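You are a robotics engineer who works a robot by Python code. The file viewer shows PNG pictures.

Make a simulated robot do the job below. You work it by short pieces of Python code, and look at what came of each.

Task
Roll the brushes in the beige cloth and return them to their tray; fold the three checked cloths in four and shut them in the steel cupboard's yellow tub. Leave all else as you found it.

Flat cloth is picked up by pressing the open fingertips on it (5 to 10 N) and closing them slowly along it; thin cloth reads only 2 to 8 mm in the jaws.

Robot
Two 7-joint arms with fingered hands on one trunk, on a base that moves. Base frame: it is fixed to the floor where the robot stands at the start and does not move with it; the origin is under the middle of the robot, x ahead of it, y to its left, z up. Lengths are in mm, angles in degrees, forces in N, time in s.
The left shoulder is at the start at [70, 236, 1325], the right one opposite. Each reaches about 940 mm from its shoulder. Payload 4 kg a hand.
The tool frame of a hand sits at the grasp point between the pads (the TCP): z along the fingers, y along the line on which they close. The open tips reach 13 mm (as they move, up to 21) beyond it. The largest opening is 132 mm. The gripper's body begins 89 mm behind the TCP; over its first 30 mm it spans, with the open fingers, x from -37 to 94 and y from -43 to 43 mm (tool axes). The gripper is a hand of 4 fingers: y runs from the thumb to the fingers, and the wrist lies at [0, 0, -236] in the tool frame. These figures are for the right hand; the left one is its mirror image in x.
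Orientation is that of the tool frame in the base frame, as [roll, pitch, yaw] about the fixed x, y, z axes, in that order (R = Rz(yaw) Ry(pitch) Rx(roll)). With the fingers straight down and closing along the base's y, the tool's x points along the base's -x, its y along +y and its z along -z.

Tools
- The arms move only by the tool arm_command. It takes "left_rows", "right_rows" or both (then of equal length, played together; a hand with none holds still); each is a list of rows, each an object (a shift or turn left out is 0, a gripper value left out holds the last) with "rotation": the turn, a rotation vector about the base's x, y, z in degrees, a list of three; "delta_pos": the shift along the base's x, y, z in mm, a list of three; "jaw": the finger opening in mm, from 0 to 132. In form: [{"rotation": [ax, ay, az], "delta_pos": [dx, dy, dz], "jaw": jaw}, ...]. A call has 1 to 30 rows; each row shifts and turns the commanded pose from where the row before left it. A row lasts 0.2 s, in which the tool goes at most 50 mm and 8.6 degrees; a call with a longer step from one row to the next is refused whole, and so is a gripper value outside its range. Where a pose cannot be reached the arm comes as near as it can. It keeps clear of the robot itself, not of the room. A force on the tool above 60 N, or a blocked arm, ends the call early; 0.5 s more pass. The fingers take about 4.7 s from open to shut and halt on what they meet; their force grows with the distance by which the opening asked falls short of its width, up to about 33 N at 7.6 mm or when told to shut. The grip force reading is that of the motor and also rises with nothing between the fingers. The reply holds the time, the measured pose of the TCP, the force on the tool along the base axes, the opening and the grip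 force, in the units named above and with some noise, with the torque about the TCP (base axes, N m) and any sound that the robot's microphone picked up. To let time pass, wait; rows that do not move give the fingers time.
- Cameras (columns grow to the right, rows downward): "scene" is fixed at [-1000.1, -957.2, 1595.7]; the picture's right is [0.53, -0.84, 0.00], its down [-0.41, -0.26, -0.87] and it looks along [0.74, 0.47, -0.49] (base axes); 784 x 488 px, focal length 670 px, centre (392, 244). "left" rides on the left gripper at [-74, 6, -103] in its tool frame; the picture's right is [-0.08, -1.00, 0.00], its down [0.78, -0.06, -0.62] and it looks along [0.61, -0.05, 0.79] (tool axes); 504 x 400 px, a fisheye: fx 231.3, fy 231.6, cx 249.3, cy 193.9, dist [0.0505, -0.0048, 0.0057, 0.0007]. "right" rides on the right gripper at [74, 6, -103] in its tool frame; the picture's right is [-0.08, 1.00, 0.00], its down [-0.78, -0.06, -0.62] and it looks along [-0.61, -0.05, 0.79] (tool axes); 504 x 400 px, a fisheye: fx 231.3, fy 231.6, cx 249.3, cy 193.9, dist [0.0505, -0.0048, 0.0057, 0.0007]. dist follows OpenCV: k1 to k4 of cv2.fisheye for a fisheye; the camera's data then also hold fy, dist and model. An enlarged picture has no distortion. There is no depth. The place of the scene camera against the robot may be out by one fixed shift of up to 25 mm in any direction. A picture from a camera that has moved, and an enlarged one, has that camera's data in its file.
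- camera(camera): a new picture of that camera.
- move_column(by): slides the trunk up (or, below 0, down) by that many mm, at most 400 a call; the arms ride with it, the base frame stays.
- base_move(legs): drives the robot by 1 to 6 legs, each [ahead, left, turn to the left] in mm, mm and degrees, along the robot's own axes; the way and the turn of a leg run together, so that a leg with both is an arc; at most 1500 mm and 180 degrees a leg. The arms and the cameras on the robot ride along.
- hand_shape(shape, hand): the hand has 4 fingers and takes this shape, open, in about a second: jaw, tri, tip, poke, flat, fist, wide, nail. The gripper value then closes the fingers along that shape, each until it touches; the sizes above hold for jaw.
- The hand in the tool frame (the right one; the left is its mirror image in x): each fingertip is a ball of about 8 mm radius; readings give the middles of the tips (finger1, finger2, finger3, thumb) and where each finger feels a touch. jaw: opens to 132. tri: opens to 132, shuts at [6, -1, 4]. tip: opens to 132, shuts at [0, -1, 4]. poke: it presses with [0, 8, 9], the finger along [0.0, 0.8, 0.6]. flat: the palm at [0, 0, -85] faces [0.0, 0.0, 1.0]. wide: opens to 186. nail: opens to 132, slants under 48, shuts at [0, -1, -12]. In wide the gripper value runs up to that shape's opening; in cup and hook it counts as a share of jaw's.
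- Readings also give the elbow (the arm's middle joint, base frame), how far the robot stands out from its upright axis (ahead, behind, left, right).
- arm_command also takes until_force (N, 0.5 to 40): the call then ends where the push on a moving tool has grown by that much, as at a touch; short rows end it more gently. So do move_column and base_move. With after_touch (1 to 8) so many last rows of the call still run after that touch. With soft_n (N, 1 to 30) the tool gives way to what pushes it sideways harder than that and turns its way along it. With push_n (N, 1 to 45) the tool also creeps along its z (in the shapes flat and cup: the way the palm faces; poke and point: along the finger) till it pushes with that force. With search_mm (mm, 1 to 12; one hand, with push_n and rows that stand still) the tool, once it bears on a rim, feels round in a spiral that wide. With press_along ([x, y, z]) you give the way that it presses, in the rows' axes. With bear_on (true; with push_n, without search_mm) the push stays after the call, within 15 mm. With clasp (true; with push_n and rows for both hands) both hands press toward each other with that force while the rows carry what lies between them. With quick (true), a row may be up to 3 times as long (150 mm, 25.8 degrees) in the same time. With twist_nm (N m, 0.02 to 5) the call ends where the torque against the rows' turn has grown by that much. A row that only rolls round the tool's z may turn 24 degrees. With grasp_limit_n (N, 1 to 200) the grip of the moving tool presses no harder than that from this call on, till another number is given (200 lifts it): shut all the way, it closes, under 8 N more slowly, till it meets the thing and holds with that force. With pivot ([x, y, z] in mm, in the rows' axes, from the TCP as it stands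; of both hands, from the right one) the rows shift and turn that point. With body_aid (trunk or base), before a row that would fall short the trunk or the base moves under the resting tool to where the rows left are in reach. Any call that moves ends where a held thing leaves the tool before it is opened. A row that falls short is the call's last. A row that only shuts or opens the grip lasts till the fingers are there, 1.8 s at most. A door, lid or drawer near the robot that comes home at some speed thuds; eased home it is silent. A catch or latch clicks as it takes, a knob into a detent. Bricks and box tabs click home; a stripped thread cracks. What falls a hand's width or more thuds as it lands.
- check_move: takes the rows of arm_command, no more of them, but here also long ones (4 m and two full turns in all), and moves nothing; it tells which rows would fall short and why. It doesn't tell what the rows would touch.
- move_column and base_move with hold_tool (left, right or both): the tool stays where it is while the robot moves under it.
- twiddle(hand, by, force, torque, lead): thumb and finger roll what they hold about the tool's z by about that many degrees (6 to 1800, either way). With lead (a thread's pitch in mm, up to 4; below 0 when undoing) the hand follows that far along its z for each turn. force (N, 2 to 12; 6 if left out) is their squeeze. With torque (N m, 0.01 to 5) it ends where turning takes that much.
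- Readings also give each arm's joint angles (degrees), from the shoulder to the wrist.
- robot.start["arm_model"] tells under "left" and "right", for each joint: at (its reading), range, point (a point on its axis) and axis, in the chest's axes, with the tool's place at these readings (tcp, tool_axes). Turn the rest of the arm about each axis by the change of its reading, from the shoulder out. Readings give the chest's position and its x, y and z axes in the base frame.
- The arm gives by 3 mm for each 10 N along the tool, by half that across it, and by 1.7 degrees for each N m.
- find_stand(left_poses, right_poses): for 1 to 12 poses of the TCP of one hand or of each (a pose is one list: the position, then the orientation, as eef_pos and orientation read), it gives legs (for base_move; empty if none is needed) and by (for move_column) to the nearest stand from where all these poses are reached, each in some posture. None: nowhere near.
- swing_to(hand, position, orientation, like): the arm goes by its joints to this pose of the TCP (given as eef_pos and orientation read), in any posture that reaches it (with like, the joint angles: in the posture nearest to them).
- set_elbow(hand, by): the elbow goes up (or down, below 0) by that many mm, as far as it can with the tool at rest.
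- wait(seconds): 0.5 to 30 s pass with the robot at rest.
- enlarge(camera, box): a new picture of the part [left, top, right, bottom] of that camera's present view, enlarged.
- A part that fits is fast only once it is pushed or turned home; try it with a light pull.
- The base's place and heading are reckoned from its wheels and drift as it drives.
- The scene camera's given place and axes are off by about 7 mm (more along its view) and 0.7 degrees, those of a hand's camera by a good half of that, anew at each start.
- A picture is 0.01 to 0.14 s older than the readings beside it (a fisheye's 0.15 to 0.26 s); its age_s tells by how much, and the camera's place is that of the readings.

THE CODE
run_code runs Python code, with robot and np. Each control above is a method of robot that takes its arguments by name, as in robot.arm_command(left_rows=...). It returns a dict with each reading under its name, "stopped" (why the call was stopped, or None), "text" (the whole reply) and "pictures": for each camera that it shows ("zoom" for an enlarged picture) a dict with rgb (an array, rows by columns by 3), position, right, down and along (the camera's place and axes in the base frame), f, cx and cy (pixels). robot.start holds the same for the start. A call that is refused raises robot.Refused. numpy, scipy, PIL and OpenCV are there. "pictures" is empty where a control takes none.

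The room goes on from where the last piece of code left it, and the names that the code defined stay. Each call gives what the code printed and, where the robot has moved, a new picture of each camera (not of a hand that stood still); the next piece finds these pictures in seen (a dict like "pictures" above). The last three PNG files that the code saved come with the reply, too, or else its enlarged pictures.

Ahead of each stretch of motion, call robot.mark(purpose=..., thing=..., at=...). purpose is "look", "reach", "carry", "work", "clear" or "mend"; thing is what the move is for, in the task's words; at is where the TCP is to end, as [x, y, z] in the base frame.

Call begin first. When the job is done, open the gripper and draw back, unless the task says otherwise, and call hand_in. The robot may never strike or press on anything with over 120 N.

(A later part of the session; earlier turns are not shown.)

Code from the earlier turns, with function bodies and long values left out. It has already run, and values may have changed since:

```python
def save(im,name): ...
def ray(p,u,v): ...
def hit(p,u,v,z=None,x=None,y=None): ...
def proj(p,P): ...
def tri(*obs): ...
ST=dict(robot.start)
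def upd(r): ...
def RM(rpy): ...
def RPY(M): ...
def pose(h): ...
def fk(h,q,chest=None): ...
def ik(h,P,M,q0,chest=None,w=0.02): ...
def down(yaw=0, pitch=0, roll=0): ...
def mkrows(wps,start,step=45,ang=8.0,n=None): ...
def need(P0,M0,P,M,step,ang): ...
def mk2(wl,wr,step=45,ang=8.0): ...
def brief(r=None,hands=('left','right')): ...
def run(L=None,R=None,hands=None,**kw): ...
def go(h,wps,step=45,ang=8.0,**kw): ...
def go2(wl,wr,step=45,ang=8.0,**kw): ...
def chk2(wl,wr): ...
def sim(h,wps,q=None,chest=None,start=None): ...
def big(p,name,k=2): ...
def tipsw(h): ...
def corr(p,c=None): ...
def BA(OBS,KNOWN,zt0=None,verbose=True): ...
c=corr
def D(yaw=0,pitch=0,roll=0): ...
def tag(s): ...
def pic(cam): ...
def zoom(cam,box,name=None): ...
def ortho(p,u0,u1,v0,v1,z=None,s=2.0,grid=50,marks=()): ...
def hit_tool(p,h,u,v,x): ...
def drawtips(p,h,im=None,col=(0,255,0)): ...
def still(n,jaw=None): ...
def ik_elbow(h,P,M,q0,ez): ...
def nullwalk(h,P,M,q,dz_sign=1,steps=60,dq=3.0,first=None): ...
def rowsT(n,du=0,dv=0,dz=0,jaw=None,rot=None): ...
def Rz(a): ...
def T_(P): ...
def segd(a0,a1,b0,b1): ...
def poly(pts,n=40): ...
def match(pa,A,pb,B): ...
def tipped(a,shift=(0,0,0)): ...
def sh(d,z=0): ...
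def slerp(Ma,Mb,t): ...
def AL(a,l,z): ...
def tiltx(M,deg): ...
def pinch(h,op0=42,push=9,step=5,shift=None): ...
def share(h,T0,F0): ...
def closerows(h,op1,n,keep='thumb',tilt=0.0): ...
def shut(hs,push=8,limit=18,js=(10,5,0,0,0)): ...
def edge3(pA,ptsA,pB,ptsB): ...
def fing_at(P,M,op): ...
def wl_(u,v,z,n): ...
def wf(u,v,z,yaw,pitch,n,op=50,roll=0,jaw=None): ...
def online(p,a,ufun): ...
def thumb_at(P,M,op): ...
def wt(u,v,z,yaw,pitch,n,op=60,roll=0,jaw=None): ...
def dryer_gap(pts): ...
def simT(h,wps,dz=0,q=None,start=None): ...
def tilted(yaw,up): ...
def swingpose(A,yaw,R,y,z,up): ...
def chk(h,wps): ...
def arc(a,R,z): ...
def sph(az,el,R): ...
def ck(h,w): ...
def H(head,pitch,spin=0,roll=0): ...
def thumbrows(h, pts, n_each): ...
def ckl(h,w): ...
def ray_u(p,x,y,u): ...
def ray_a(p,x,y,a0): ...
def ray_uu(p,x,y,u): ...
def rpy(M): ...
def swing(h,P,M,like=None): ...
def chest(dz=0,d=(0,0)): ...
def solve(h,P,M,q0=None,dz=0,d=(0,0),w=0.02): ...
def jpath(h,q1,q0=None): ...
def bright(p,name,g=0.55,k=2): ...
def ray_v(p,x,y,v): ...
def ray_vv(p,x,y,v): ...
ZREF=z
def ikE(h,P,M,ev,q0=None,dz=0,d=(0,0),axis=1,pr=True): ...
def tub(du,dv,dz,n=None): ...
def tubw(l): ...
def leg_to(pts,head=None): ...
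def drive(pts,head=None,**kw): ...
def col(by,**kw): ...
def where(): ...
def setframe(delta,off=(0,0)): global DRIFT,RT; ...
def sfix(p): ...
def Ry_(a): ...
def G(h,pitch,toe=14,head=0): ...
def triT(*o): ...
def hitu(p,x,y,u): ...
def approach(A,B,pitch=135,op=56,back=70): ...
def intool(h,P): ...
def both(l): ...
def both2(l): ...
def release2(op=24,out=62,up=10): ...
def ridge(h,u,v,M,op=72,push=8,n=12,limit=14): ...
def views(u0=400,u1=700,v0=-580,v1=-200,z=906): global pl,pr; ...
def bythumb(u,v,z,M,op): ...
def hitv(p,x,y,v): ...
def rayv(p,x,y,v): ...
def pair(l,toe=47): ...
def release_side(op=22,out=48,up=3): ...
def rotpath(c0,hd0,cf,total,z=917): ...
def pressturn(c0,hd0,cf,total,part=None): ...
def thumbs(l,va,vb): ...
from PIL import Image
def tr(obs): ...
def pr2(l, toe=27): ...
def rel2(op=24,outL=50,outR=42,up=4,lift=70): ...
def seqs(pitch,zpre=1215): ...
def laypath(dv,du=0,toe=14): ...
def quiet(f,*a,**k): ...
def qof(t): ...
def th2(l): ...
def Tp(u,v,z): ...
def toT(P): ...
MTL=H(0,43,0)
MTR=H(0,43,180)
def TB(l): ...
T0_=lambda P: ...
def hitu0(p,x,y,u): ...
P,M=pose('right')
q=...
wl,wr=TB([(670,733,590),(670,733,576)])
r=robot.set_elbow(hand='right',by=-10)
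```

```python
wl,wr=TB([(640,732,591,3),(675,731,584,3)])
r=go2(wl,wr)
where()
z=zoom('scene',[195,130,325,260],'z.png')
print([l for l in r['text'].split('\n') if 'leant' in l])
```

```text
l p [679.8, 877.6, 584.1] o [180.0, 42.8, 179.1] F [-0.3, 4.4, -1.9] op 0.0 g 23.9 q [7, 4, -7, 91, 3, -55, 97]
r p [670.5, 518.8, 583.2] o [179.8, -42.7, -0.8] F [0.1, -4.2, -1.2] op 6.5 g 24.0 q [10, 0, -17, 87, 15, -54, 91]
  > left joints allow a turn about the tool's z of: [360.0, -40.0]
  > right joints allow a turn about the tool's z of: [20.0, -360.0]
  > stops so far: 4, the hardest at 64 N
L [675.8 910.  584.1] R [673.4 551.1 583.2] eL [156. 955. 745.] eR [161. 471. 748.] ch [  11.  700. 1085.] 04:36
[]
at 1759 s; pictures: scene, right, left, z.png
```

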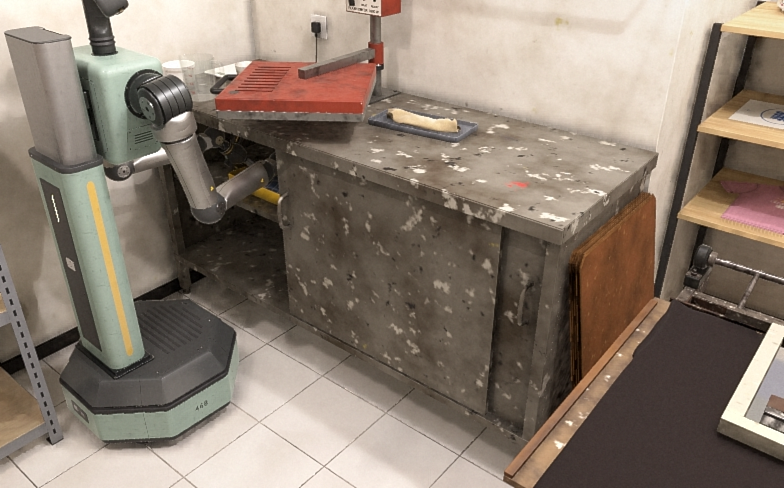

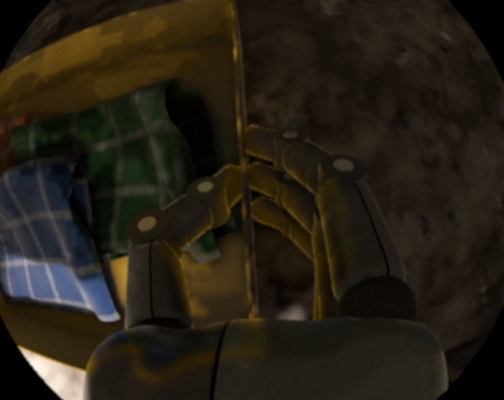

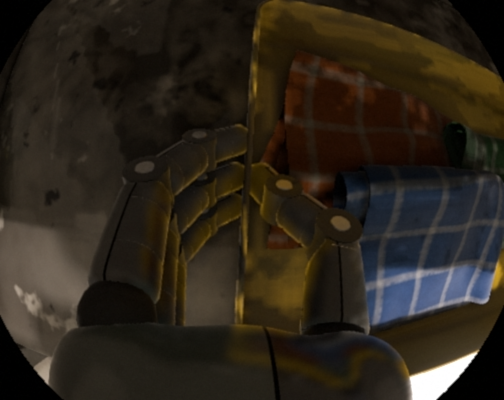

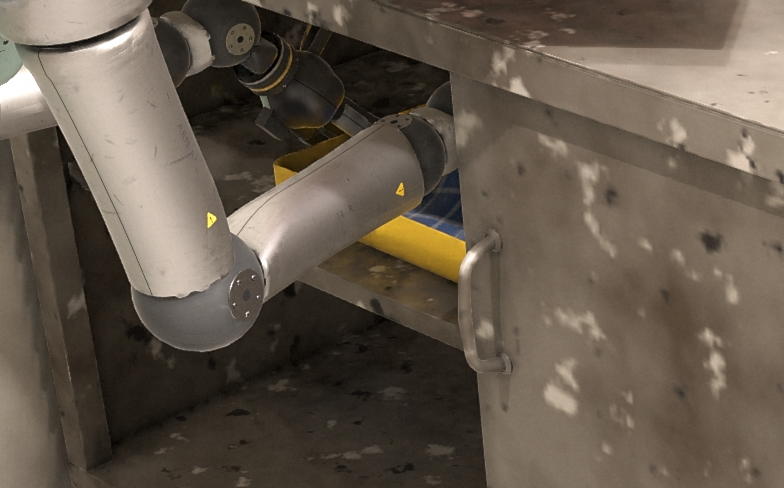

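```python
for nm,(x,y),z_ in (('ref',(303,165),589),('now',(274,161),602)):
    print(nm,T0_(hit(c(ZREF if nm=='ref' else z),x,y,z=z_)))
wl,wr=TB([(692,731,581,2)])
r=go2(wl,wr)
print([l for l in r['text'].split('\n') if 'leant' in l])
wl,wr=TB([(692,731,562,8)])
r=go2(wl,wr,until_force=3)
where()
z=zoom('scene',[195,130,325,260],'z.png')
```

```text
ref [596. 885. 589.]
now [566. 890. 602.]
l p [696.6, 878.1, 582.0] o [-179.7, 42.9, 179.0] F [-0.4, 4.4, -2.5] op 0.0 g 24.1 q [10, 4, -6, 87, 1, -54, 97]
r p [687.8, 519.1, 579.7] o [179.5, -42.9, -0.7] F [-0.2, -4.4, -1.2] op 6.5 g 24.1 q [12, -1, -16, 83, 14, -53, 91]
  > left joints allow a turn about the tool's z of: [360.0, -40.0]
  > right joints allow a turn about the tool's z of: [20.0, -360.0]
  > stops so far: 4, the hardest at 64 N
[]
STOPPED: stopped in row 5 (right hand): the force on the tool changed by as much as was asked; the commanded pose now lies on the row's line, as far along as the tool got
l p [697.0, 877.9, 576.0] o [-179.8, 43.0, 179.0] F [-0.8, 2.7, 0.2] op 0.0 g 24.2 q [10, 4, -6, 86, 2, -52, 97]
r p [688.7, 518.6, 576.1] o [-179.6, -43.3, -1.8] F [0.6, -2.9, 0.9] op 5.8 g 23.7 q [12, -1, -16, 82, 14, -51, 92]
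  > left joints allow a turn about the tool's z of: [360.0, -40.0]
  > right joints allow a turn about the tool's z of: [20.0, -360.0]
  > stops so far: 4, the hardest at 64 N
  > stopped in row 5 (right hand): the force on the tool changed by as much as was asked; the commanded pose now lies on the row's line, as far along as the tool got
L [693.  910.6 576. ] R [691.6 551.2 576.1] eL [172. 951. 749.] eR [176. 479. 752.] ch [  11.  700. 1085.] 04:37
at 1762 s; pictures: scene, right, left, z.png
```

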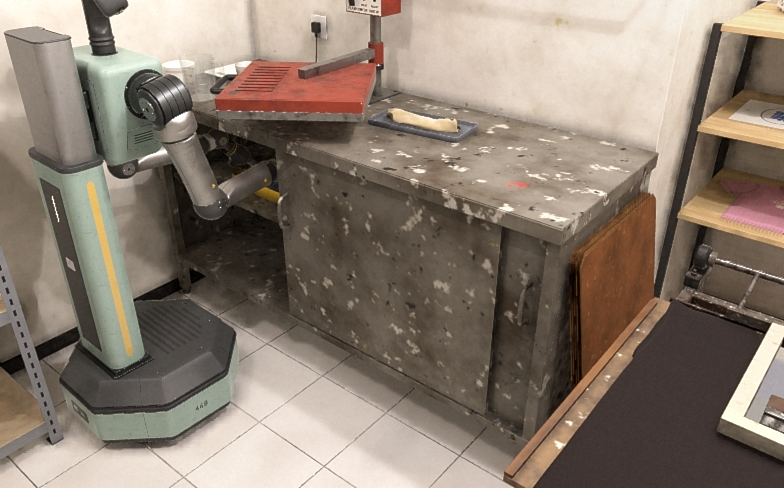

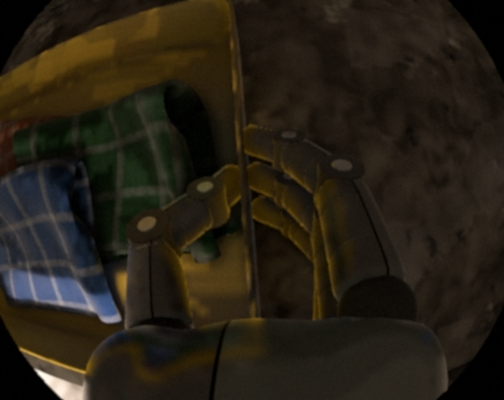

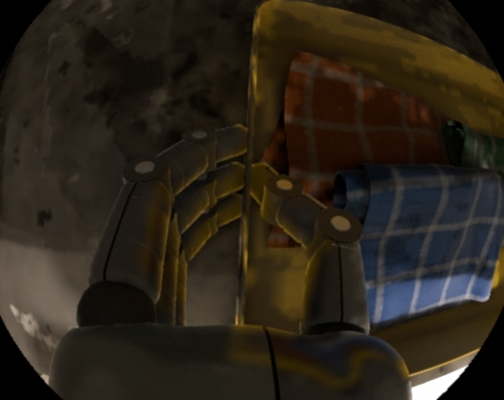

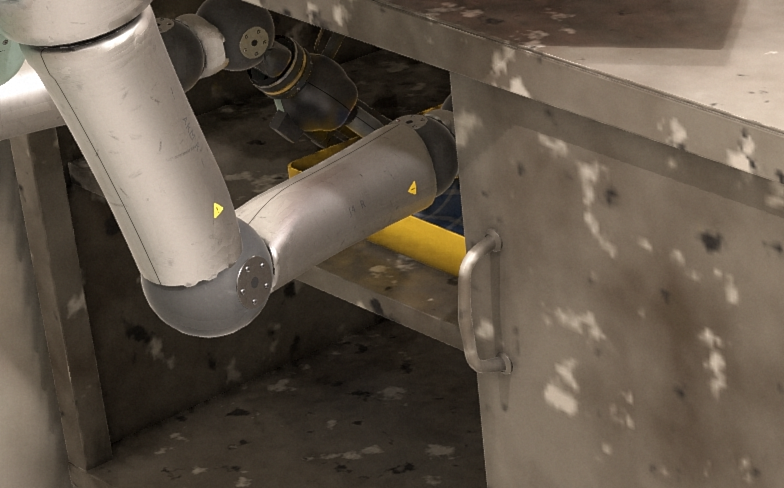

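```python
wl=[(Tp(693,916,576.5),MTL,22,4),(Tp(688,916,606),MTL,22,3),(Tp(540,916,608),MTL,22,4),(Tp(440,912,608),MTL,26,3)]
wr=[(Tp(691.6,548,576.5),MTR,24,4),(Tp(687,550,606),MTR,24,3),(Tp(540,551,608),MTR,24,4),(Tp(440,551,608),MTR,26,3)]
simT('left',wl);simT('right',wr)
r=chk2(wl,wr);assert 'short' not in r['text']
robot.mark(purpose='clear',thing='yellow tub',at=[float(x) for x in wl[-1][0]])
r=go2(wl,wr)
where()
z=zoom('scene',[195,130,325,260],'z.png')
pl=pic('left');pr=pic('right')
Image.fromarray(np.clip((np.hstack([pl['rgb'],pr['rgb']])/255.)**0.6*255,0,255).astype('uint8')).resize((1512,600)).save('h.png')
```

```text
[693.  916.  576.5] [ 10.   4.  -6.  86.   1. -52.  97.] 0.0 0.0 elbow [174. 954. 749.] [614, 636]
[688. 916. 606.] [  9.   4.  -6.  91.   1. -57.  97.] 0.0 0.0 elbow [170. 955. 748.] [615, 627]
[540. 916. 608.] [-15.   8.  -8. 117.   7. -59.  96.] 0.0 0.0 elbow [ 27. 979. 744.] [619, 608]
[440. 912. 608.] [-32.  10. -12. 129.  16. -53.  91.] 0.0 0.0 elbow [-69. 993. 777.] [619, 604]
[691.6 548.  576.5] [ 12.  -1. -15.  82.  13. -52.  92.] 0.0 0.0 elbow [179. 479. 753.] [252, 321]
[687. 550. 606.] [ 12.  -1. -16.  87.  15. -57.  91.] 0.0 0.0 elbow [177. 476. 752.] [252, 311]
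[540. 551. 608.] [ -8.   8. -26. 113.  30. -59.  86.] 0.0 0.0 elbow [ 51. 430. 739.] [274, 313]
[440. 551. 608.] [-22.  13. -33. 125.  43. -53.  79.] 0.0 0.0 elbow [-31. 405. 759.] [276, 322]
every row is in reach
left fingertips at the last pose, as now bent (base frame): [[465.0, 887.0, 620.0], [448.0, 887.0, 604.0], [431.0, 888.0, 588.0], [446.0, 872.0, 605.0]]
right fingertips at the last pose, as now bent (base frame): [[458.0, 523.0, 620.0], [441.0, 523.0, 604.0], [423.0, 518.0, 589.0], [438.0, 538.0, 607.0]]
l p [444.6, 881.5, 607.7] o [179.7, 43.4, 178.7] F [0.9, 0.1, 1.1] op 25.0 g 0.2 q [-31, 10, -13, 128, 18, -52, 90]
r p [437.7, 526.2, 608.3] o [179.3, -42.9, 0.4] F [0.0, -0.2, 0.5] op 25.5 g 0.1 q [-21, 14, -35, 125, 44, -54, 79]
  > left joints allow a turn about the tool's z of: [310.0, -50.0]
  > right joints allow a turn about the tool's z of: [80.0, -360.0]
  > stops so far: 4, the hardest at 64 N
L [440.6 909.4 607.7] R [440.5 554.  608.3] eL [-70. 993. 777.] eR [-25. 396. 758.] ch [   8.  700. 1085.] 04:37
at 1766 s; pictures: scene, right, left, z.png, h.png
```

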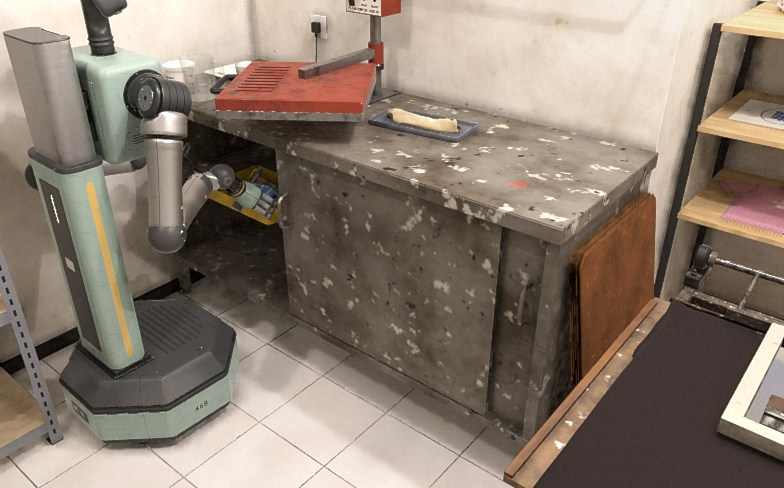

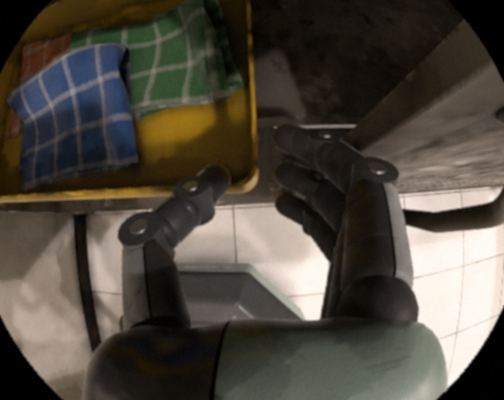

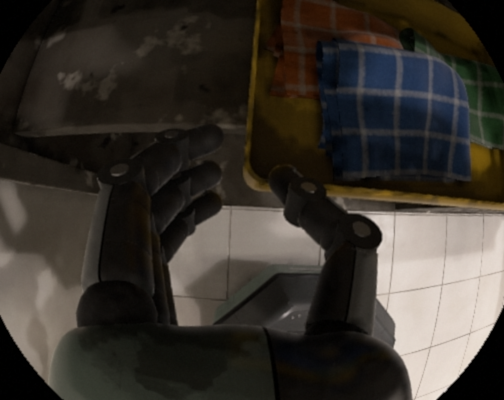

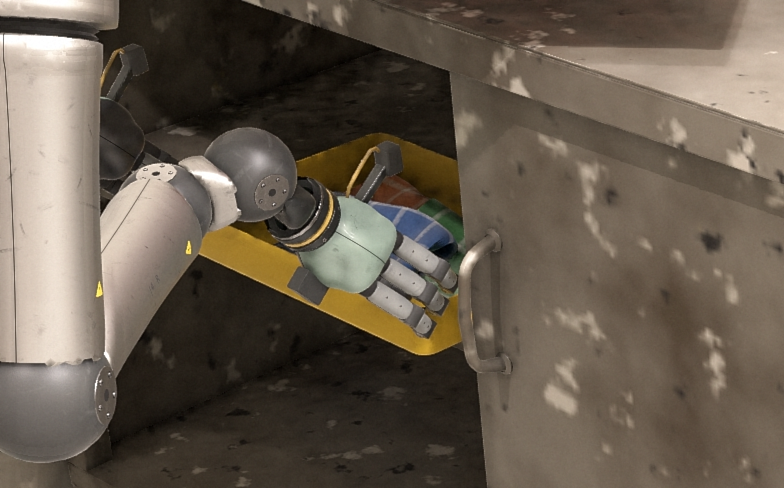

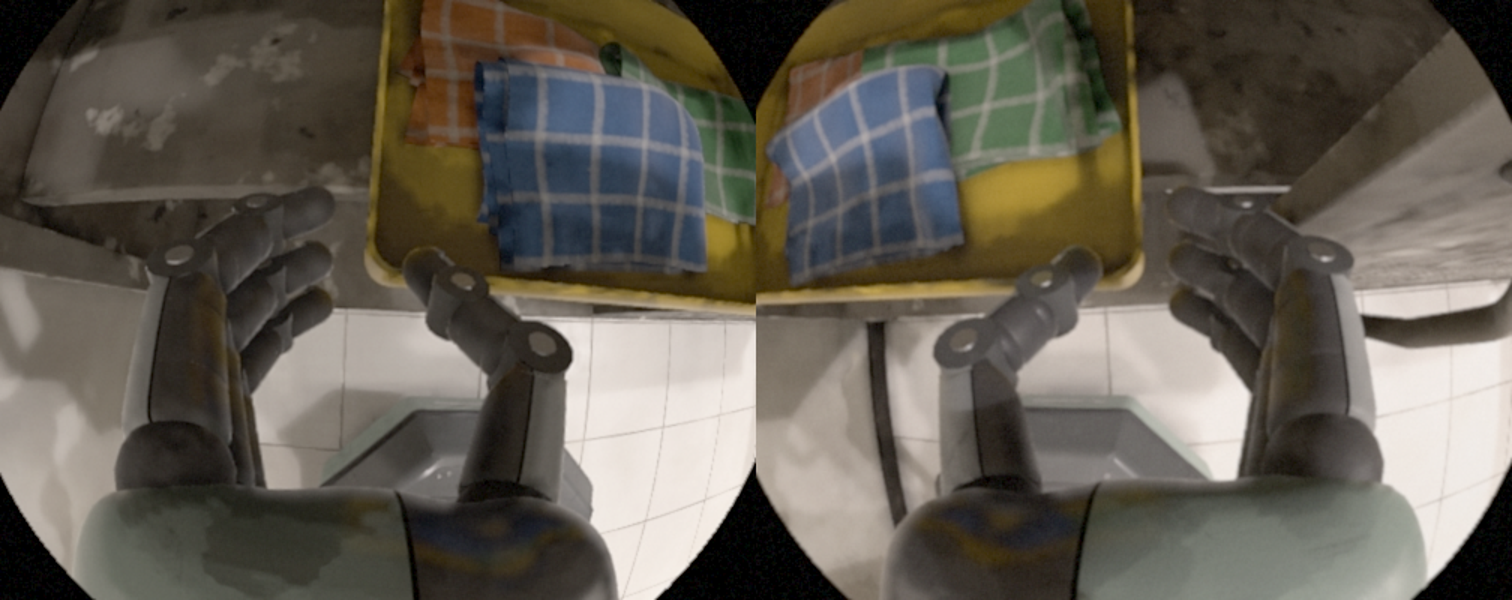

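```python
for nm,p,x,y in (('L front',pl,262,188),('L front2',pl,400,196),('L side',pl,247,150),('L side2',pl,255,30),('R front',pr,235,190),('R front2',pr,100,194),('R side',pr,257,150),('R side2',pr,251,30)):
    print(nm,T_(hit(c(p),x,y,z=595)))
print(tr([(c(pl),470,179),(c(pr),138,163)]))
for h in ('left','right'): print(h,[np.round(T_(t)) for t in tipsw(h)])
ML=H(0,76,0);MR=H(0,76,180)
wl=[(Tp(443,909,630),MTL,26,3),(Tp(385,885,625),H(0,58,0),12,3),(Tp(390,860,581),ML,0,4)]
wr=[(Tp(443,554,630),MTR,26,3),(Tp(385,578,625),H(0,58,180),12,3),(Tp(390,602,581),MR,0,4)]
simT('left',wl+[(Tp(565,860,581),ML,0)]);simT('right',wr+[(Tp(565,602,581),MR,0)])
r=chk2(wl+[(Tp(565,860,581),ML,0,4)],wr+[(Tp(565,602,581),MR,0,4)])
```

```text
L front [439.3 899.3 595. ]
L front2 [440.5 799.2 595. ]
L side [462.3 909.9 595. ]
L side2 [560.2 910.  595. ]
R front [435.1 564.5 595. ]
R front2 [437.1 662.1 595. ]
R side [459.4 550.1 595. ]
R side2 [556.5 549.4 595. ]
(array([469.5, 653.7, 554.8]), [2.4, 2.4])
left [array([461., 930., 619.]), array([444., 930., 604.]), array([428., 931., 587.]), array([444., 886., 605.])]
right [array([461., 534., 620.]), array([444., 534., 605.]), array([427., 533., 589.]), array([442., 576., 606.])]
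[443. 909. 630.] [-30.  10. -13. 131.  20. -57.  88.] 0.0 0.0 elbow [-63. 993. 773.] [620, 592]
[385. 885. 625.] [-46.  10. -19. 130.  24. -23.  86.] 0.0 0.0 elbow [-145.  992.  825.] [620, 610]
[390. 860. 581.] [-42.   8. -22. 109.  25.  11.  91.] 0.0 0.0 elbow [-128.  975.  809.] [620, 658]
[565. 860. 581.] [-17.   4. -18.  95.  20.  -2.  93.] 0.0 0.0 elbow [  8. 953. 744.] [620, 636]
[443. 554. 630.] [-19.  13. -36. 127.  50. -56.  73.] 0.0 0.0 elbow [-18. 407. 754.] [278, 306]
[385. 578. 625.] [-32.  18. -45. 126.  50. -25.  82.] 0.0 0.0 elbow [-86. 379. 787.] [278, 386]
[390. 602. 581.] [-28.  15. -47. 103.  49.   6.  95.] 0.0 0.0 elbow [-72. 398. 776.] [278, 460]
[565. 602. 581.] [ -7.   9. -40.  89.  38.  -6.  99.] 0.0 0.0 elbow [ 52. 431. 739.] [276, 402]
every row is in reach
left fingertips at the last pose, as now bent (base frame): [[580.0, 850.0, 601.0], [573.0, 851.0, 579.0], [568.0, 851.0, 557.0], [571.0, 807.0, 580.0]]
right fingertips at the last pose, as now bent (base frame): [[573.0, 551.0, 601.0], [567.0, 551.0, 579.0], [562.0, 551.0, 557.0], [566.0, 594.0, 580.0]]
at 1766 s; pictures: scene
```

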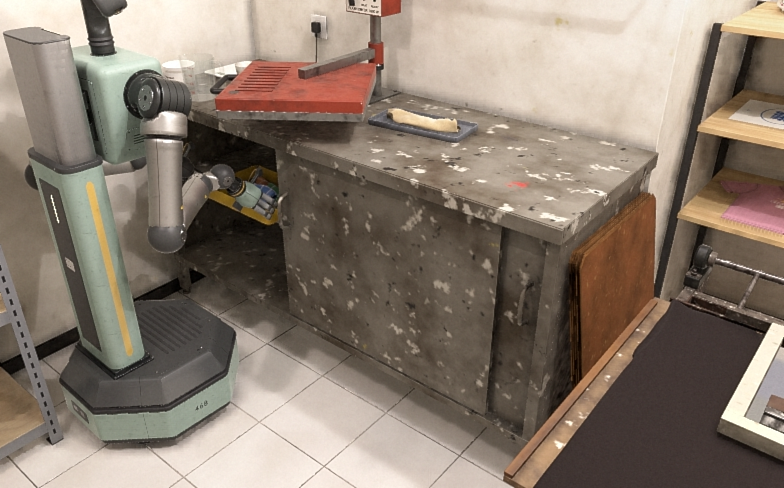

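```python
wl=[(Tp(445,909,634),MTL,26,3),(Tp(388,890,630),H(0,58,0),12,3),(Tp(392,860,581),ML,0,4)]
wr=[(Tp(445,554,634),MTR,26,3),(Tp(388,574,630),H(0,58,180),12,3),(Tp(392,602,581),MR,0,4)]
robot.mark(purpose='mend',thing='yellow tub',at=[float(x) for x in Tp(567,860,581)])
r=go2(wl,wr,grasp_limit_n=10)
where()
z=zoom('scene',[195,130,325,260],'z.png')
pl=pic('left');pr=pic('right')
Image.fromarray(np.clip((np.hstack([pl['rgb'],pr['rgb']])/255.)**0.6*255,0,255).astype('uint8')).resize((1512,600)).save('h.png')
```

```text
l p [394.8, 832.8, 580.8] o [-179.1, 76.1, 179.7] F [-0.1, 0.0, 0.0] op 0.0 g 3.4 q [-42, 7, -21, 108, 23, 11, 91]
r p [389.0, 575.5, 580.4] o [179.6, -76.2, -1.0] F [0.0, -0.1, 0.1] op 0.0 g 2.9 q [-29, 14, -47, 103, 48, 6, 95]
  > left joints allow a turn about the tool's z of: [280.0, -90.0]
  > right joints allow a turn about the tool's z of: [90.0, -280.0]
  > stops so far: 4, the hardest at 64 N
L [391.7 859.7 580.8] R [390.9 602.4 580.4] eL [-128.  970.  810.] eR [-73. 402. 775.] ch [   8.  700. 1085.] 04:38
at 1768 s; pictures: scene, right, left, z.png, h.png
```

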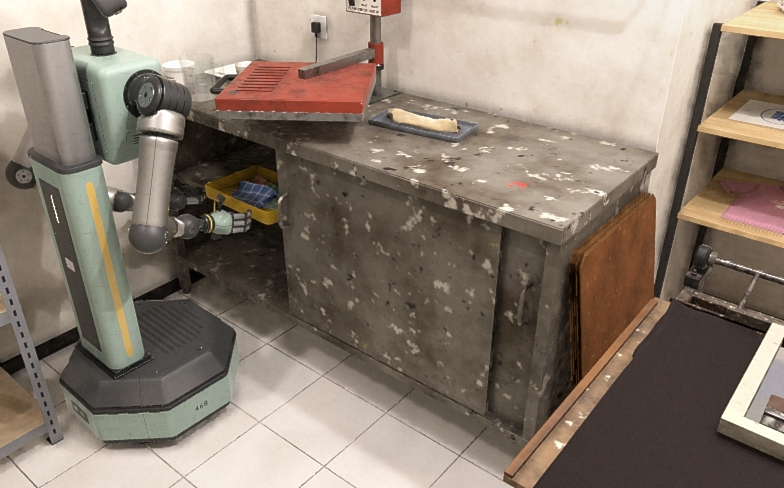

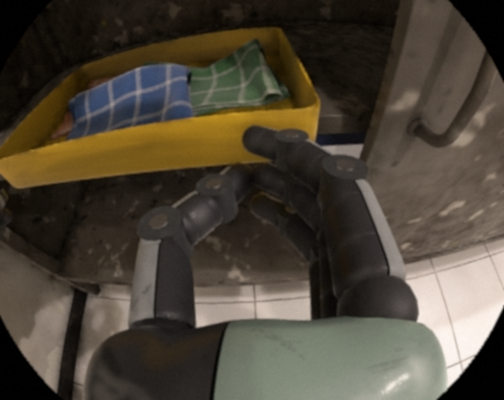

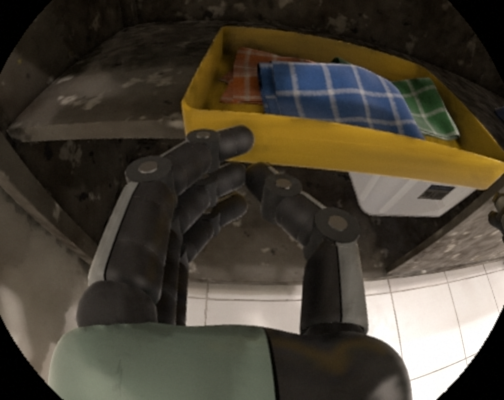

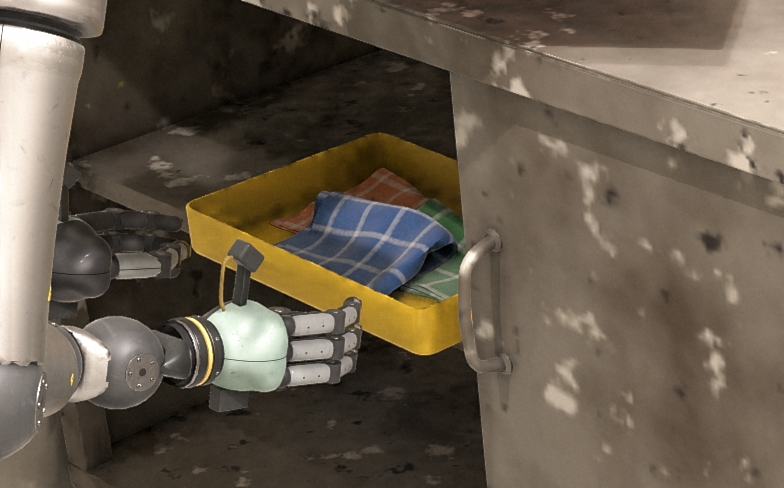

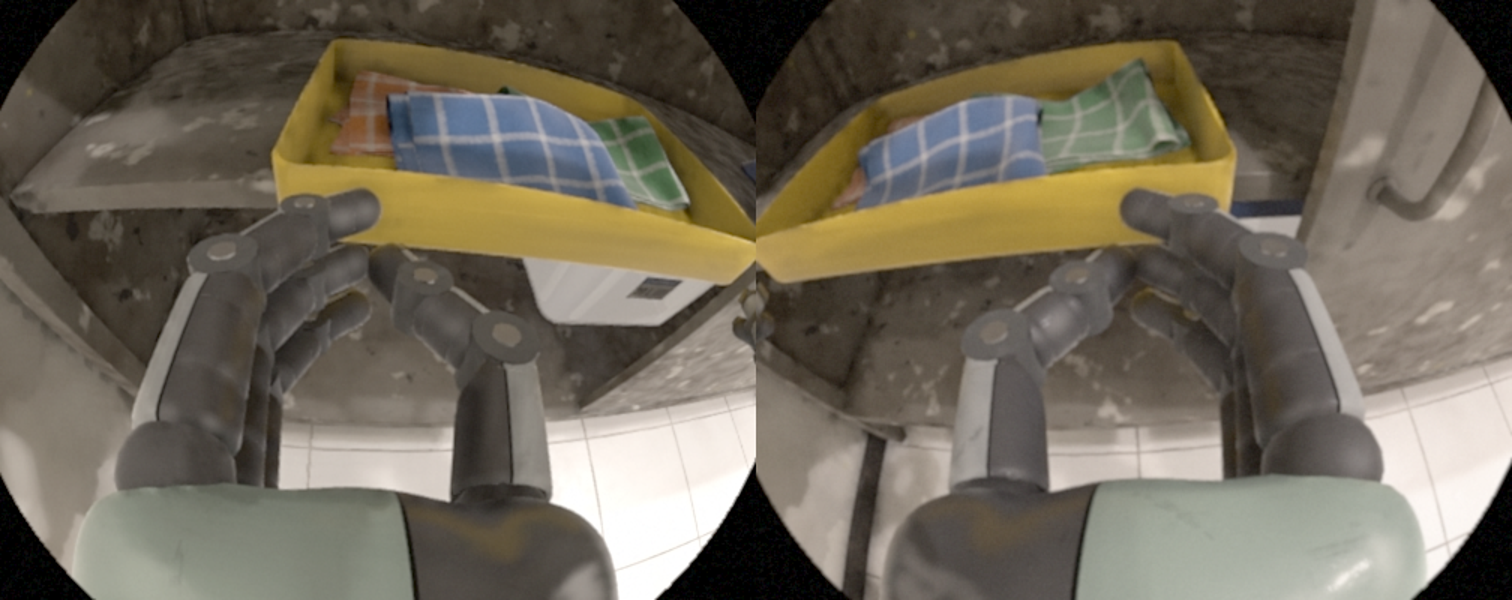

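```python
wl=[(Tp(420,860,585),ML,0,2),(Tp(566,859,585),ML,0,8)];wr=[(Tp(420,602,585),MR,0,2),(Tp(566,601,585),MR,0,8)]
r=go2(wl,wr,until_force=9)
where()
z=zoom('scene',[195,130,325,260],'z.png')
```

```text
l p [569.4, 828.9, 585.5] o [-180.0, 75.7, 178.8] F [-0.4, 0.0, 0.1] op 0.0 g 3.0 q [-17, 4, -18, 97, 19, -3, 92]
r p [564.6, 570.2, 584.8] o [-179.2, -75.8, -1.7] F [-0.5, 0.0, -0.2] op 0.0 g 2.9 q [-8, 9, -40, 91, 38, -6, 99]
  > left joints allow a turn about the tool's z of: [300.0, -70.0]
  > right joints allow a turn about the tool's z of: [90.0, -310.0]
  > stops so far: 4, the hardest at 64 N
L [566.4 859.2 585.5] R [566.5 600.4 584.8] eL [  7. 952. 745.] eR [ 50. 430. 739.] ch [  10.  700. 1085.] 04:39
at 1776 s; pictures: scene, right, left, z.png
```

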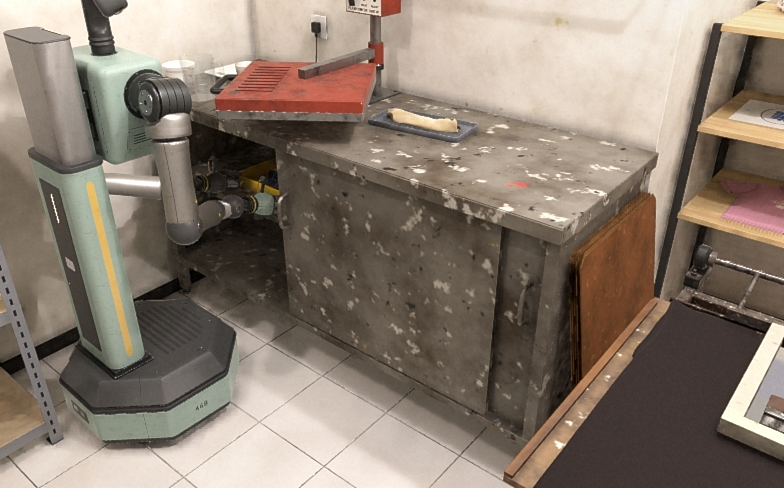

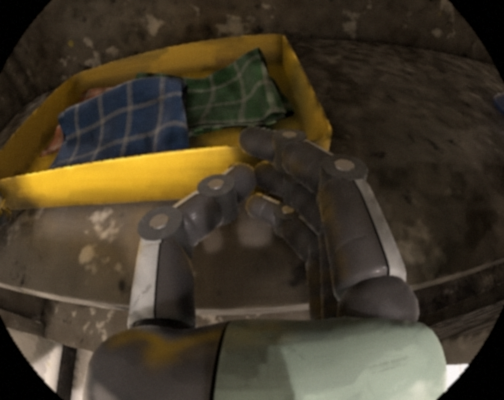

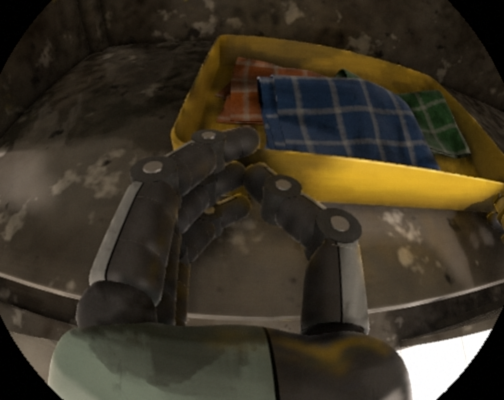

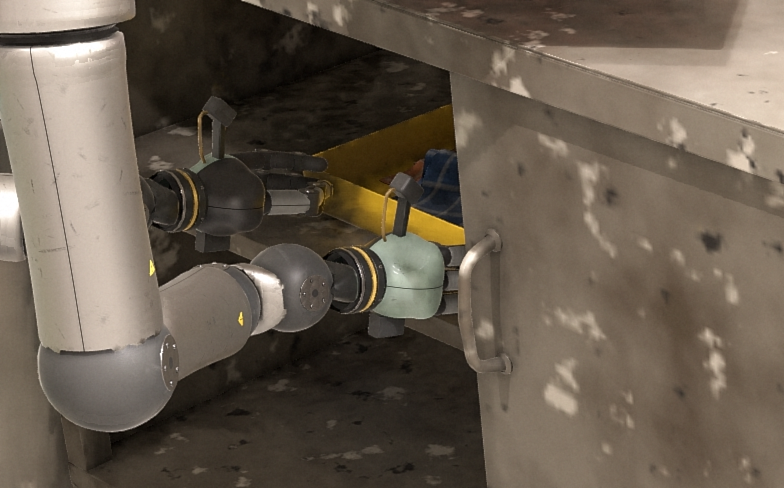

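```python
MD=H(-28,78,0)
wl=[(Tp(400,858,590),ML,0,4),(Tp(335,800,610),H(-5,77,0),20,3),(Tp(325,640,635),H(-18,78,0),40,4),(Tp(333,466,643),MD,44,4)]
wr=[(Tp(400,600,590),MR,0,4),(Tp(320,560,600),H(0,70,180),20,3),(Tp(270,400,620),H(0,55,180),40,4),(Tp(260,260,620),H(0,45,180),50,4)]
simT('left',wl+[(Tp(393,434,628),MD,44),(Tp(393,600,628),H(-20,78,0),0),(Tp(393,850,628),H(-5,78,0),0),(Tp(393,1109,628),H(12,78,0),0)]);simT('right',wr)
r=chk2(wl,wr)
assert 'short' not in r['text']
robot.mark(purpose='reach',thing="steel cupboard's left door handle",at=[float(x) for x in Tp(393,434,628)])
r=go2(wl,wr)
where()
z=zoom('scene',[195,130,325,260],'z.png')
pl=pic('left');a=zoom('left',[150,0,400,250],'a.png')
```

```text
[400. 858. 590.] [-41.   7. -22. 110.  24.   9.  90.] 0.0 0.0 elbow [-124.  973.  807.] [619, 648]
[335. 800. 610.] [-49.   8. -29. 113.  25.  16.  84.] 0.0 0.0 elbow [-162.  973.  838.] [619, 630]
[325. 640. 635.] [-44.   2. -42. 109.  21.  13.  71.] 0.0 0.0 elbow [-142.  930.  818.] [619, 544]
[333. 466. 643.] [-34. -13. -51.  91.  20.  11.  62.] 0.0 0.0 elbow [-89. 836. 798.] [615, 453]
[393. 434. 628.] [-25. -20. -47.  80.  19.  10.  64.] 0.0 0.0 elbow [-35. 798. 787.] [593, 428]
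[393. 600. 628.] [-34.  -5. -40. 102.  18.   7.  70.] 0.0 0.0 elbow [-91. 889. 786.] [619, 503]
[393. 850. 628.] [-45.  10. -21. 117.  19.   8.  89.] 0.0 0.0 elbow [-140.  991.  822.] [619, 642]
[ 393. 1109.  628.] [-50.  19.   4. 114.  20.   7. 114.] 0.0 0.0 elbow [-145. 1056.  849.] [619, 797]
[400. 600. 590.] [-28.  15. -47. 105.  48.   4.  94.] 0.0 0.0 elbow [-70. 397. 775.] [277, 453]
[320. 560. 600.] [-40.  24. -47. 116.  51.   3.  94.] 0.0 0.0 elbow [-122.  347.  822.] [277, 455]
[270. 400. 620.] [-58.  56. -33. 132.  52. -14. 115.] 0.0 0.0 elbow [-92. 188. 954.] [277, 380]
[260. 260. 620.] [-64.  98. -39. 126.  65. -20. 154.] 0.1 0.0 elbow [ 103.  117. 1077.] [251, 312]
every row is in reach
left fingertips at the last pose, as now bent (base frame): [[338.0, 437.0, 664.0], [337.0, 444.0, 641.0], [329.0, 443.0, 619.0], [327.0, 432.0, 642.0]]
right fingertips at the last pose, as now bent (base frame): [[270.0, 233.0, 634.0], [255.0, 228.0, 617.0], [239.0, 234.0, 601.0], [254.0, 243.0, 619.0]]
l p [329.0, 440.0, 642.5] o [178.7, 78.2, 149.3] F [0.2, -0.4, -0.4] op 43.2 g 0.0 q [-18, -4, -71, 89, 44, 3, 79]
r p [251.8, 235.3, 620.2] o [-179.8, -45.0, -1.2] F [0.2, 0.2, -0.1] op 48.2 g 0.0 q [-51, 96, -51, 127, 62, -19, 153]
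  > left joints allow a turn about the tool's z of: [270.0, 0.0]
  > right joints allow a turn about the tool's z of: [10.0, -320.0]
  > stops so far: 4, the hardest at 64 N
L [333.5 465.7 642.5] R [260.2 259.6 620.2] eL [-14. 881. 754.] eR [  91.  115. 1079.] ch [   8.  698. 1085.] 04:40
at 1781 s; pictures: scene, right, left, z.png, a.png
```

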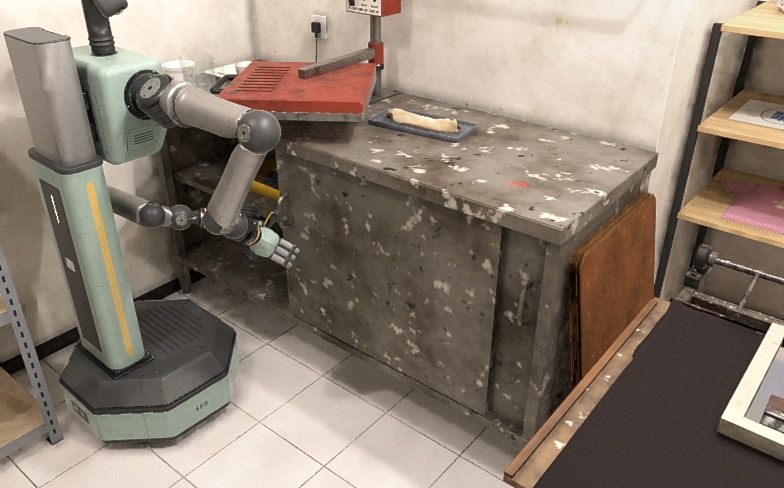

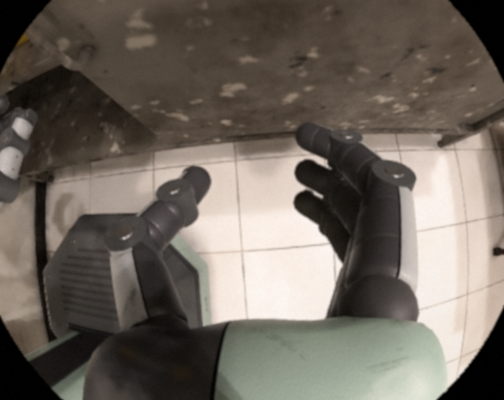

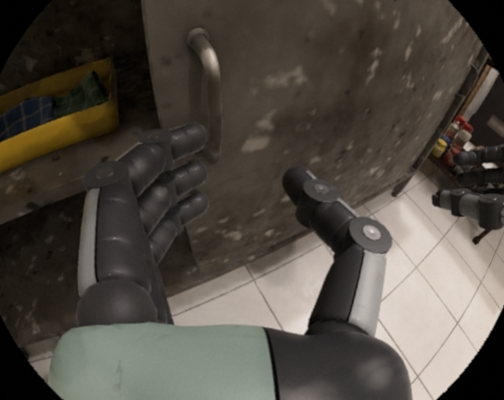

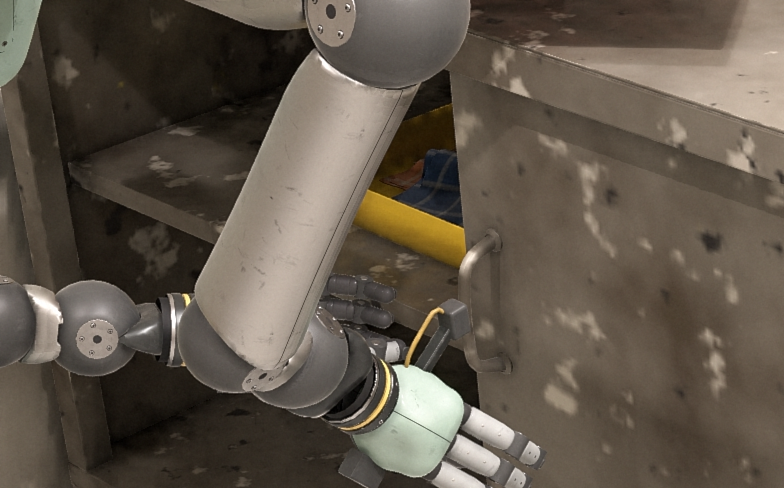

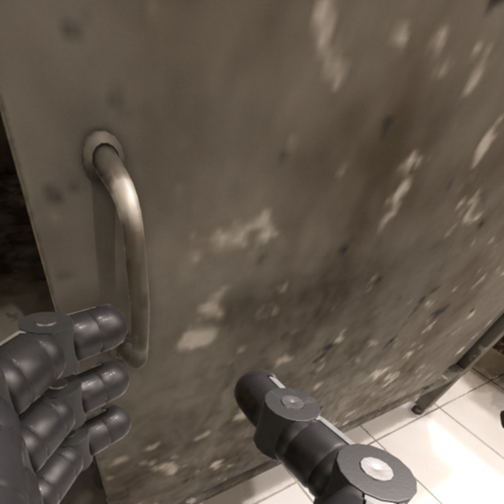

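```python
pr=pic('right');b=zoom('right',[20,0,130,100],'b.png')
for u in (420,427,434): print(u,np.round(hitu(a,103,152,u)))
for v in (436,444,452): print(v,np.round(hitv(a,131,220,v)),np.round(hitv(a,140,330,v)))
print('edge',np.round(hitu(a,20,150,427)))
```

```text
420 [420. 440. 696.]
427 [427. 438. 694.]
434 [434. 436. 693.]
436 [399. 436. 676.] [394. 436. 618.]
444 [377. 444. 684.] [373. 444. 635.]
452 [355. 452. 693.] [351. 452. 653.]
edge [427. 473. 696.]
at 1781 s; pictures: b.png
```

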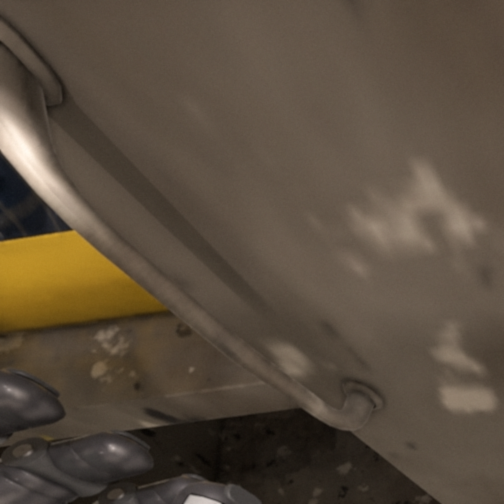

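```python
print([np.round(hitv(b,x,y,438)) for x,y in ((100,225),(230,340))],np.round(hitu(b,358,402,427)))
wl=[(Tp(365,451,638),MD,40,2),(Tp(390,438,634),MD,38,3)]
r=ck('left',wl) if False else None
r=go('left',wl,until_force=6)
where()
a=zoom('left',[130,20,400,290],'a.png')
```

```text
[array([407., 438., 662.]), array([402., 438., 627.])] [427. 434. 569.]
l p [375.8, 416.8, 634.9] o [179.8, 77.9, 150.8] F [-0.8, 0.9, 0.4] op 38.8 g 0.0 q [-1, -6, -83, 79, 56, -8, 93]
  > left hand out of reach, approached as far as the arm can: row 5 (row 5: the arm would meet the robot's body; short by 9.0 mm and 0.0 degrees)
  > left joints allow a turn about the tool's z of: [60.0, 0.0]
  > stops so far: 4, the hardest at 64 N
L [380.7 443.4 634.9] R [259.9 259.8 620.4] eL [ 81. 866. 744.] eR [  91.  115. 1080.] ch [   8.  698. 1085.] 04:40
at 1784 s; pictures: scene, left, a.png
```

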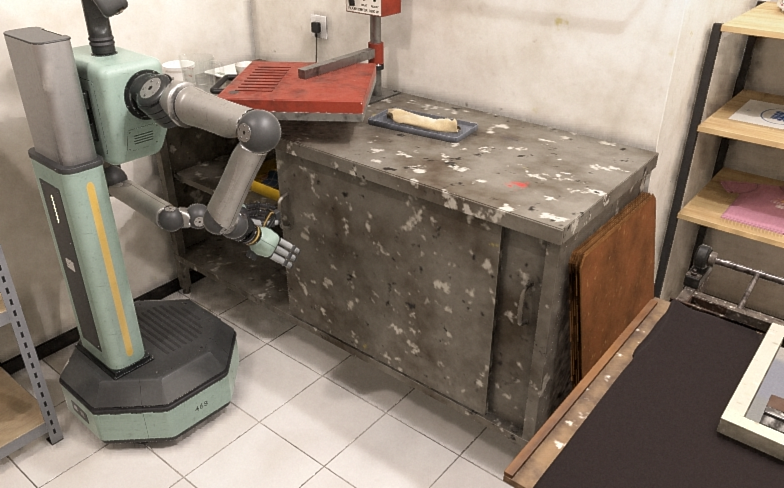

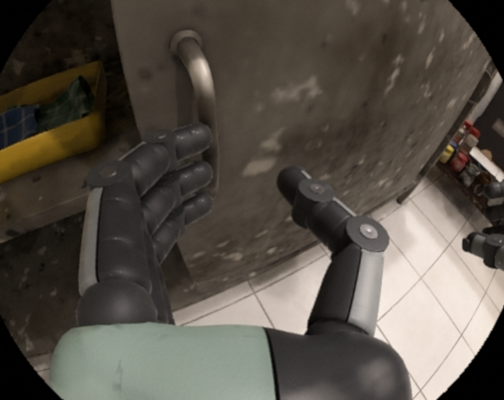

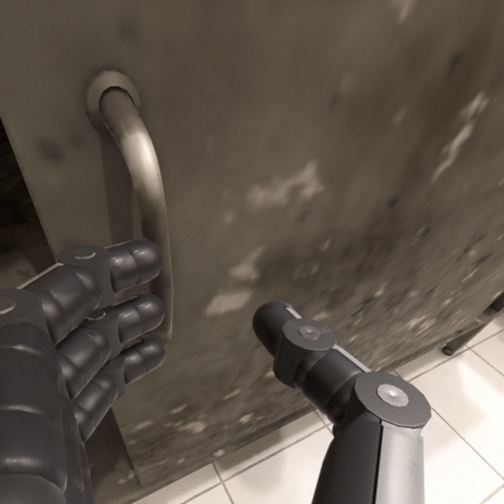

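```python
def ray2(p,x,y):
    C=toT(p['position']);Q=toT(hit(c(p),x,y,z=0));d=(Q-C);return C[:2],d[:2]/np.linalg.norm(d[:2])
def cross(r1,r2):
    t=np.linalg.solve(np.array([r1[1],-r2[1]]).T,r2[0]-r1[0]);return np.round(r1[0]+t[0]*r1[1],1)
for pa,pb in (((158,225),(100,225)),((164,280),(230,340))):
    print(cross(ray2(a,*pa),ray2(b,*pb)))
print(cross(ray2(a,113,97),ray2(b,358,398)), np.round(hitu(a,113,97,427)))
print([np.round(T_(t)) for t in tipsw('left')])
P,M=pose('left');q=np.array(ST['left_joint angles'],float)
for ev in (900,940,980): q=ikE('left',P,M,ev,q)
```

```text
[417.7 451.8]
[413.  452.2]
[447.4 455.6] [427. 436. 696.]
[array([402., 462., 657.]), array([397., 465., 634.]), array([393., 467., 612.]), array([370., 417., 634.])]
[  7.  -1. -90.  83.  60. -16.  99.] 109.52 elbow [110. 874. 742.] wrist [178. 558. 685.]
[  7.  -0. -90.  84.  60. -16.  99.] 334.66 elbow [112. 880. 742.] wrist [179. 563. 686.]
[  8.   1. -90.  85.  59. -16.  99.] 682.72 elbow [113. 886. 741.] wrist [180. 568. 686.]
at 1784 s; pictures: none, as the robot has not moved
```

```python
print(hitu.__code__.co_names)
for hd in (-28,-24):
    w=[(Tp(392,452,634),H(hd,78,0),34,2),(Tp(410,452,634),H(hd,78,0),32,2),(Tp(412,600,634),H(-20,78,0),0),(Tp(412,850,634),H(-5,78,0),0),(Tp(412,1127,634),H(12,78,0),0)]
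    r=ck('left',w)
    simT('left',w)
```

```text
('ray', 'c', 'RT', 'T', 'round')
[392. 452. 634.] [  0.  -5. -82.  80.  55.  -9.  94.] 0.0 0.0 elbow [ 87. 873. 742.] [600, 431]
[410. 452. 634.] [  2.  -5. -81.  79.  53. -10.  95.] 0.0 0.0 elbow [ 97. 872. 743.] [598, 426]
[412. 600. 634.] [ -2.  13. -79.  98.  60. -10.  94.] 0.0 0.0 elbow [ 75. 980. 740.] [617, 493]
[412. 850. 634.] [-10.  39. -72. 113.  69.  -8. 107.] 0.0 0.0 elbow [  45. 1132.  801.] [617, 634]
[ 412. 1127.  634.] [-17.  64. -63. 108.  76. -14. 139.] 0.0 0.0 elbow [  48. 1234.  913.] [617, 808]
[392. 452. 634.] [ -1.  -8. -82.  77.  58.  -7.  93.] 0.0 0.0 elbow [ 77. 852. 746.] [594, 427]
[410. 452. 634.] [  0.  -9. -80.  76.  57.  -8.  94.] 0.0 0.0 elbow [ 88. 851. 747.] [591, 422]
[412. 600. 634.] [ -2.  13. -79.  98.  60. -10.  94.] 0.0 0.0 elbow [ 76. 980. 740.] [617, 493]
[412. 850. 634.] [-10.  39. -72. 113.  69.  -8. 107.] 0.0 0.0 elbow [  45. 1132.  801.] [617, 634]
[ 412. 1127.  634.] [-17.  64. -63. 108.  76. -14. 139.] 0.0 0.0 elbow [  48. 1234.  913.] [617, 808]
at 1784 s; pictures: scene
```

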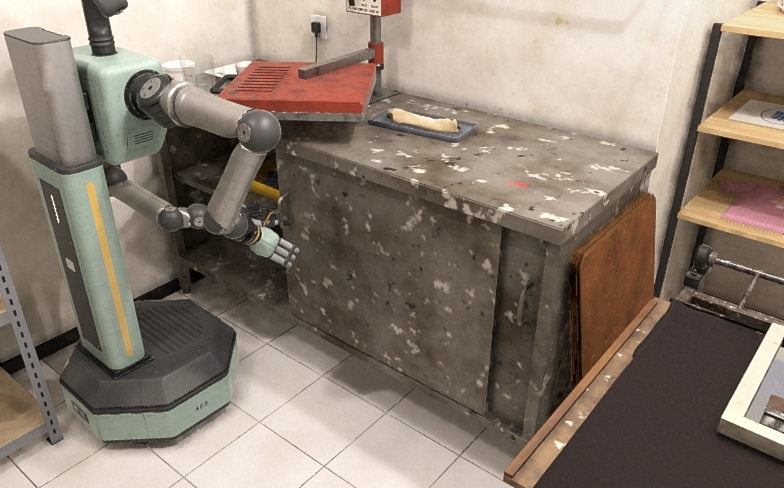

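```python
MD=H(-27,78,0)
w=[(Tp(390,453,634),MD,34,2),(Tp(409,452,634),MD,32,3)]
r=ck('left',w);print(r['text'][:300] if isinstance(r,dict) else r)
if isinstance(r,dict) and 'short' not in r['text']:
    r=go('left',w,until_force=6)
    where()
    a=zoom('left',[130,20,400,290],'a.png')
```

```text
every row is in reach
at 1784 s; pictures: scene
```

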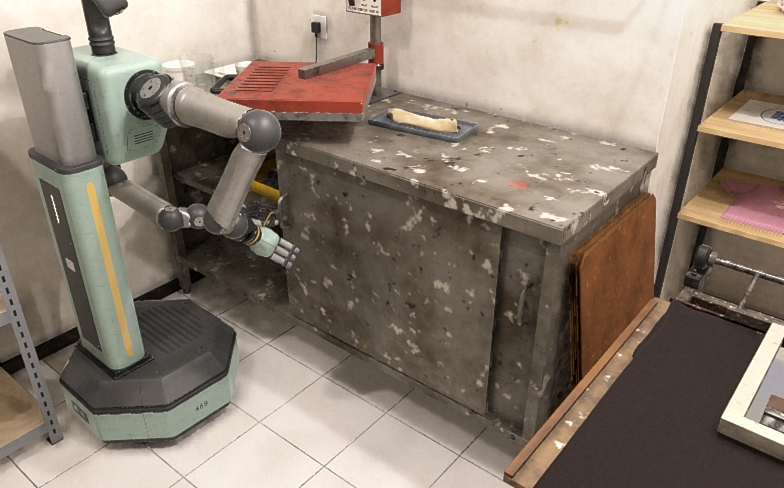

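```python
r=go('left',w,until_force=6)
where()
a=zoom('left',[130,20,400,290],'a.png')
```

```text
l p [404.1, 423.4, 634.8] o [179.9, 77.8, 151.9] F [-0.2, 0.0, -0.1] op 31.5 g 0.0 q [2, -6, -81, 79, 55, -10, 95]
  > left joints allow a turn about the tool's z of: [90.0, -20.0]
  > stops so far: 4, the hardest at 64 N
L [408.9 450.6 634.8] R [260.1 259.7 620.2] eL [ 96. 867. 744.] eR [  91.  115. 1080.] ch [   9.  697. 1085.] 04:41
at 1786 s; pictures: scene, left, a.png
```

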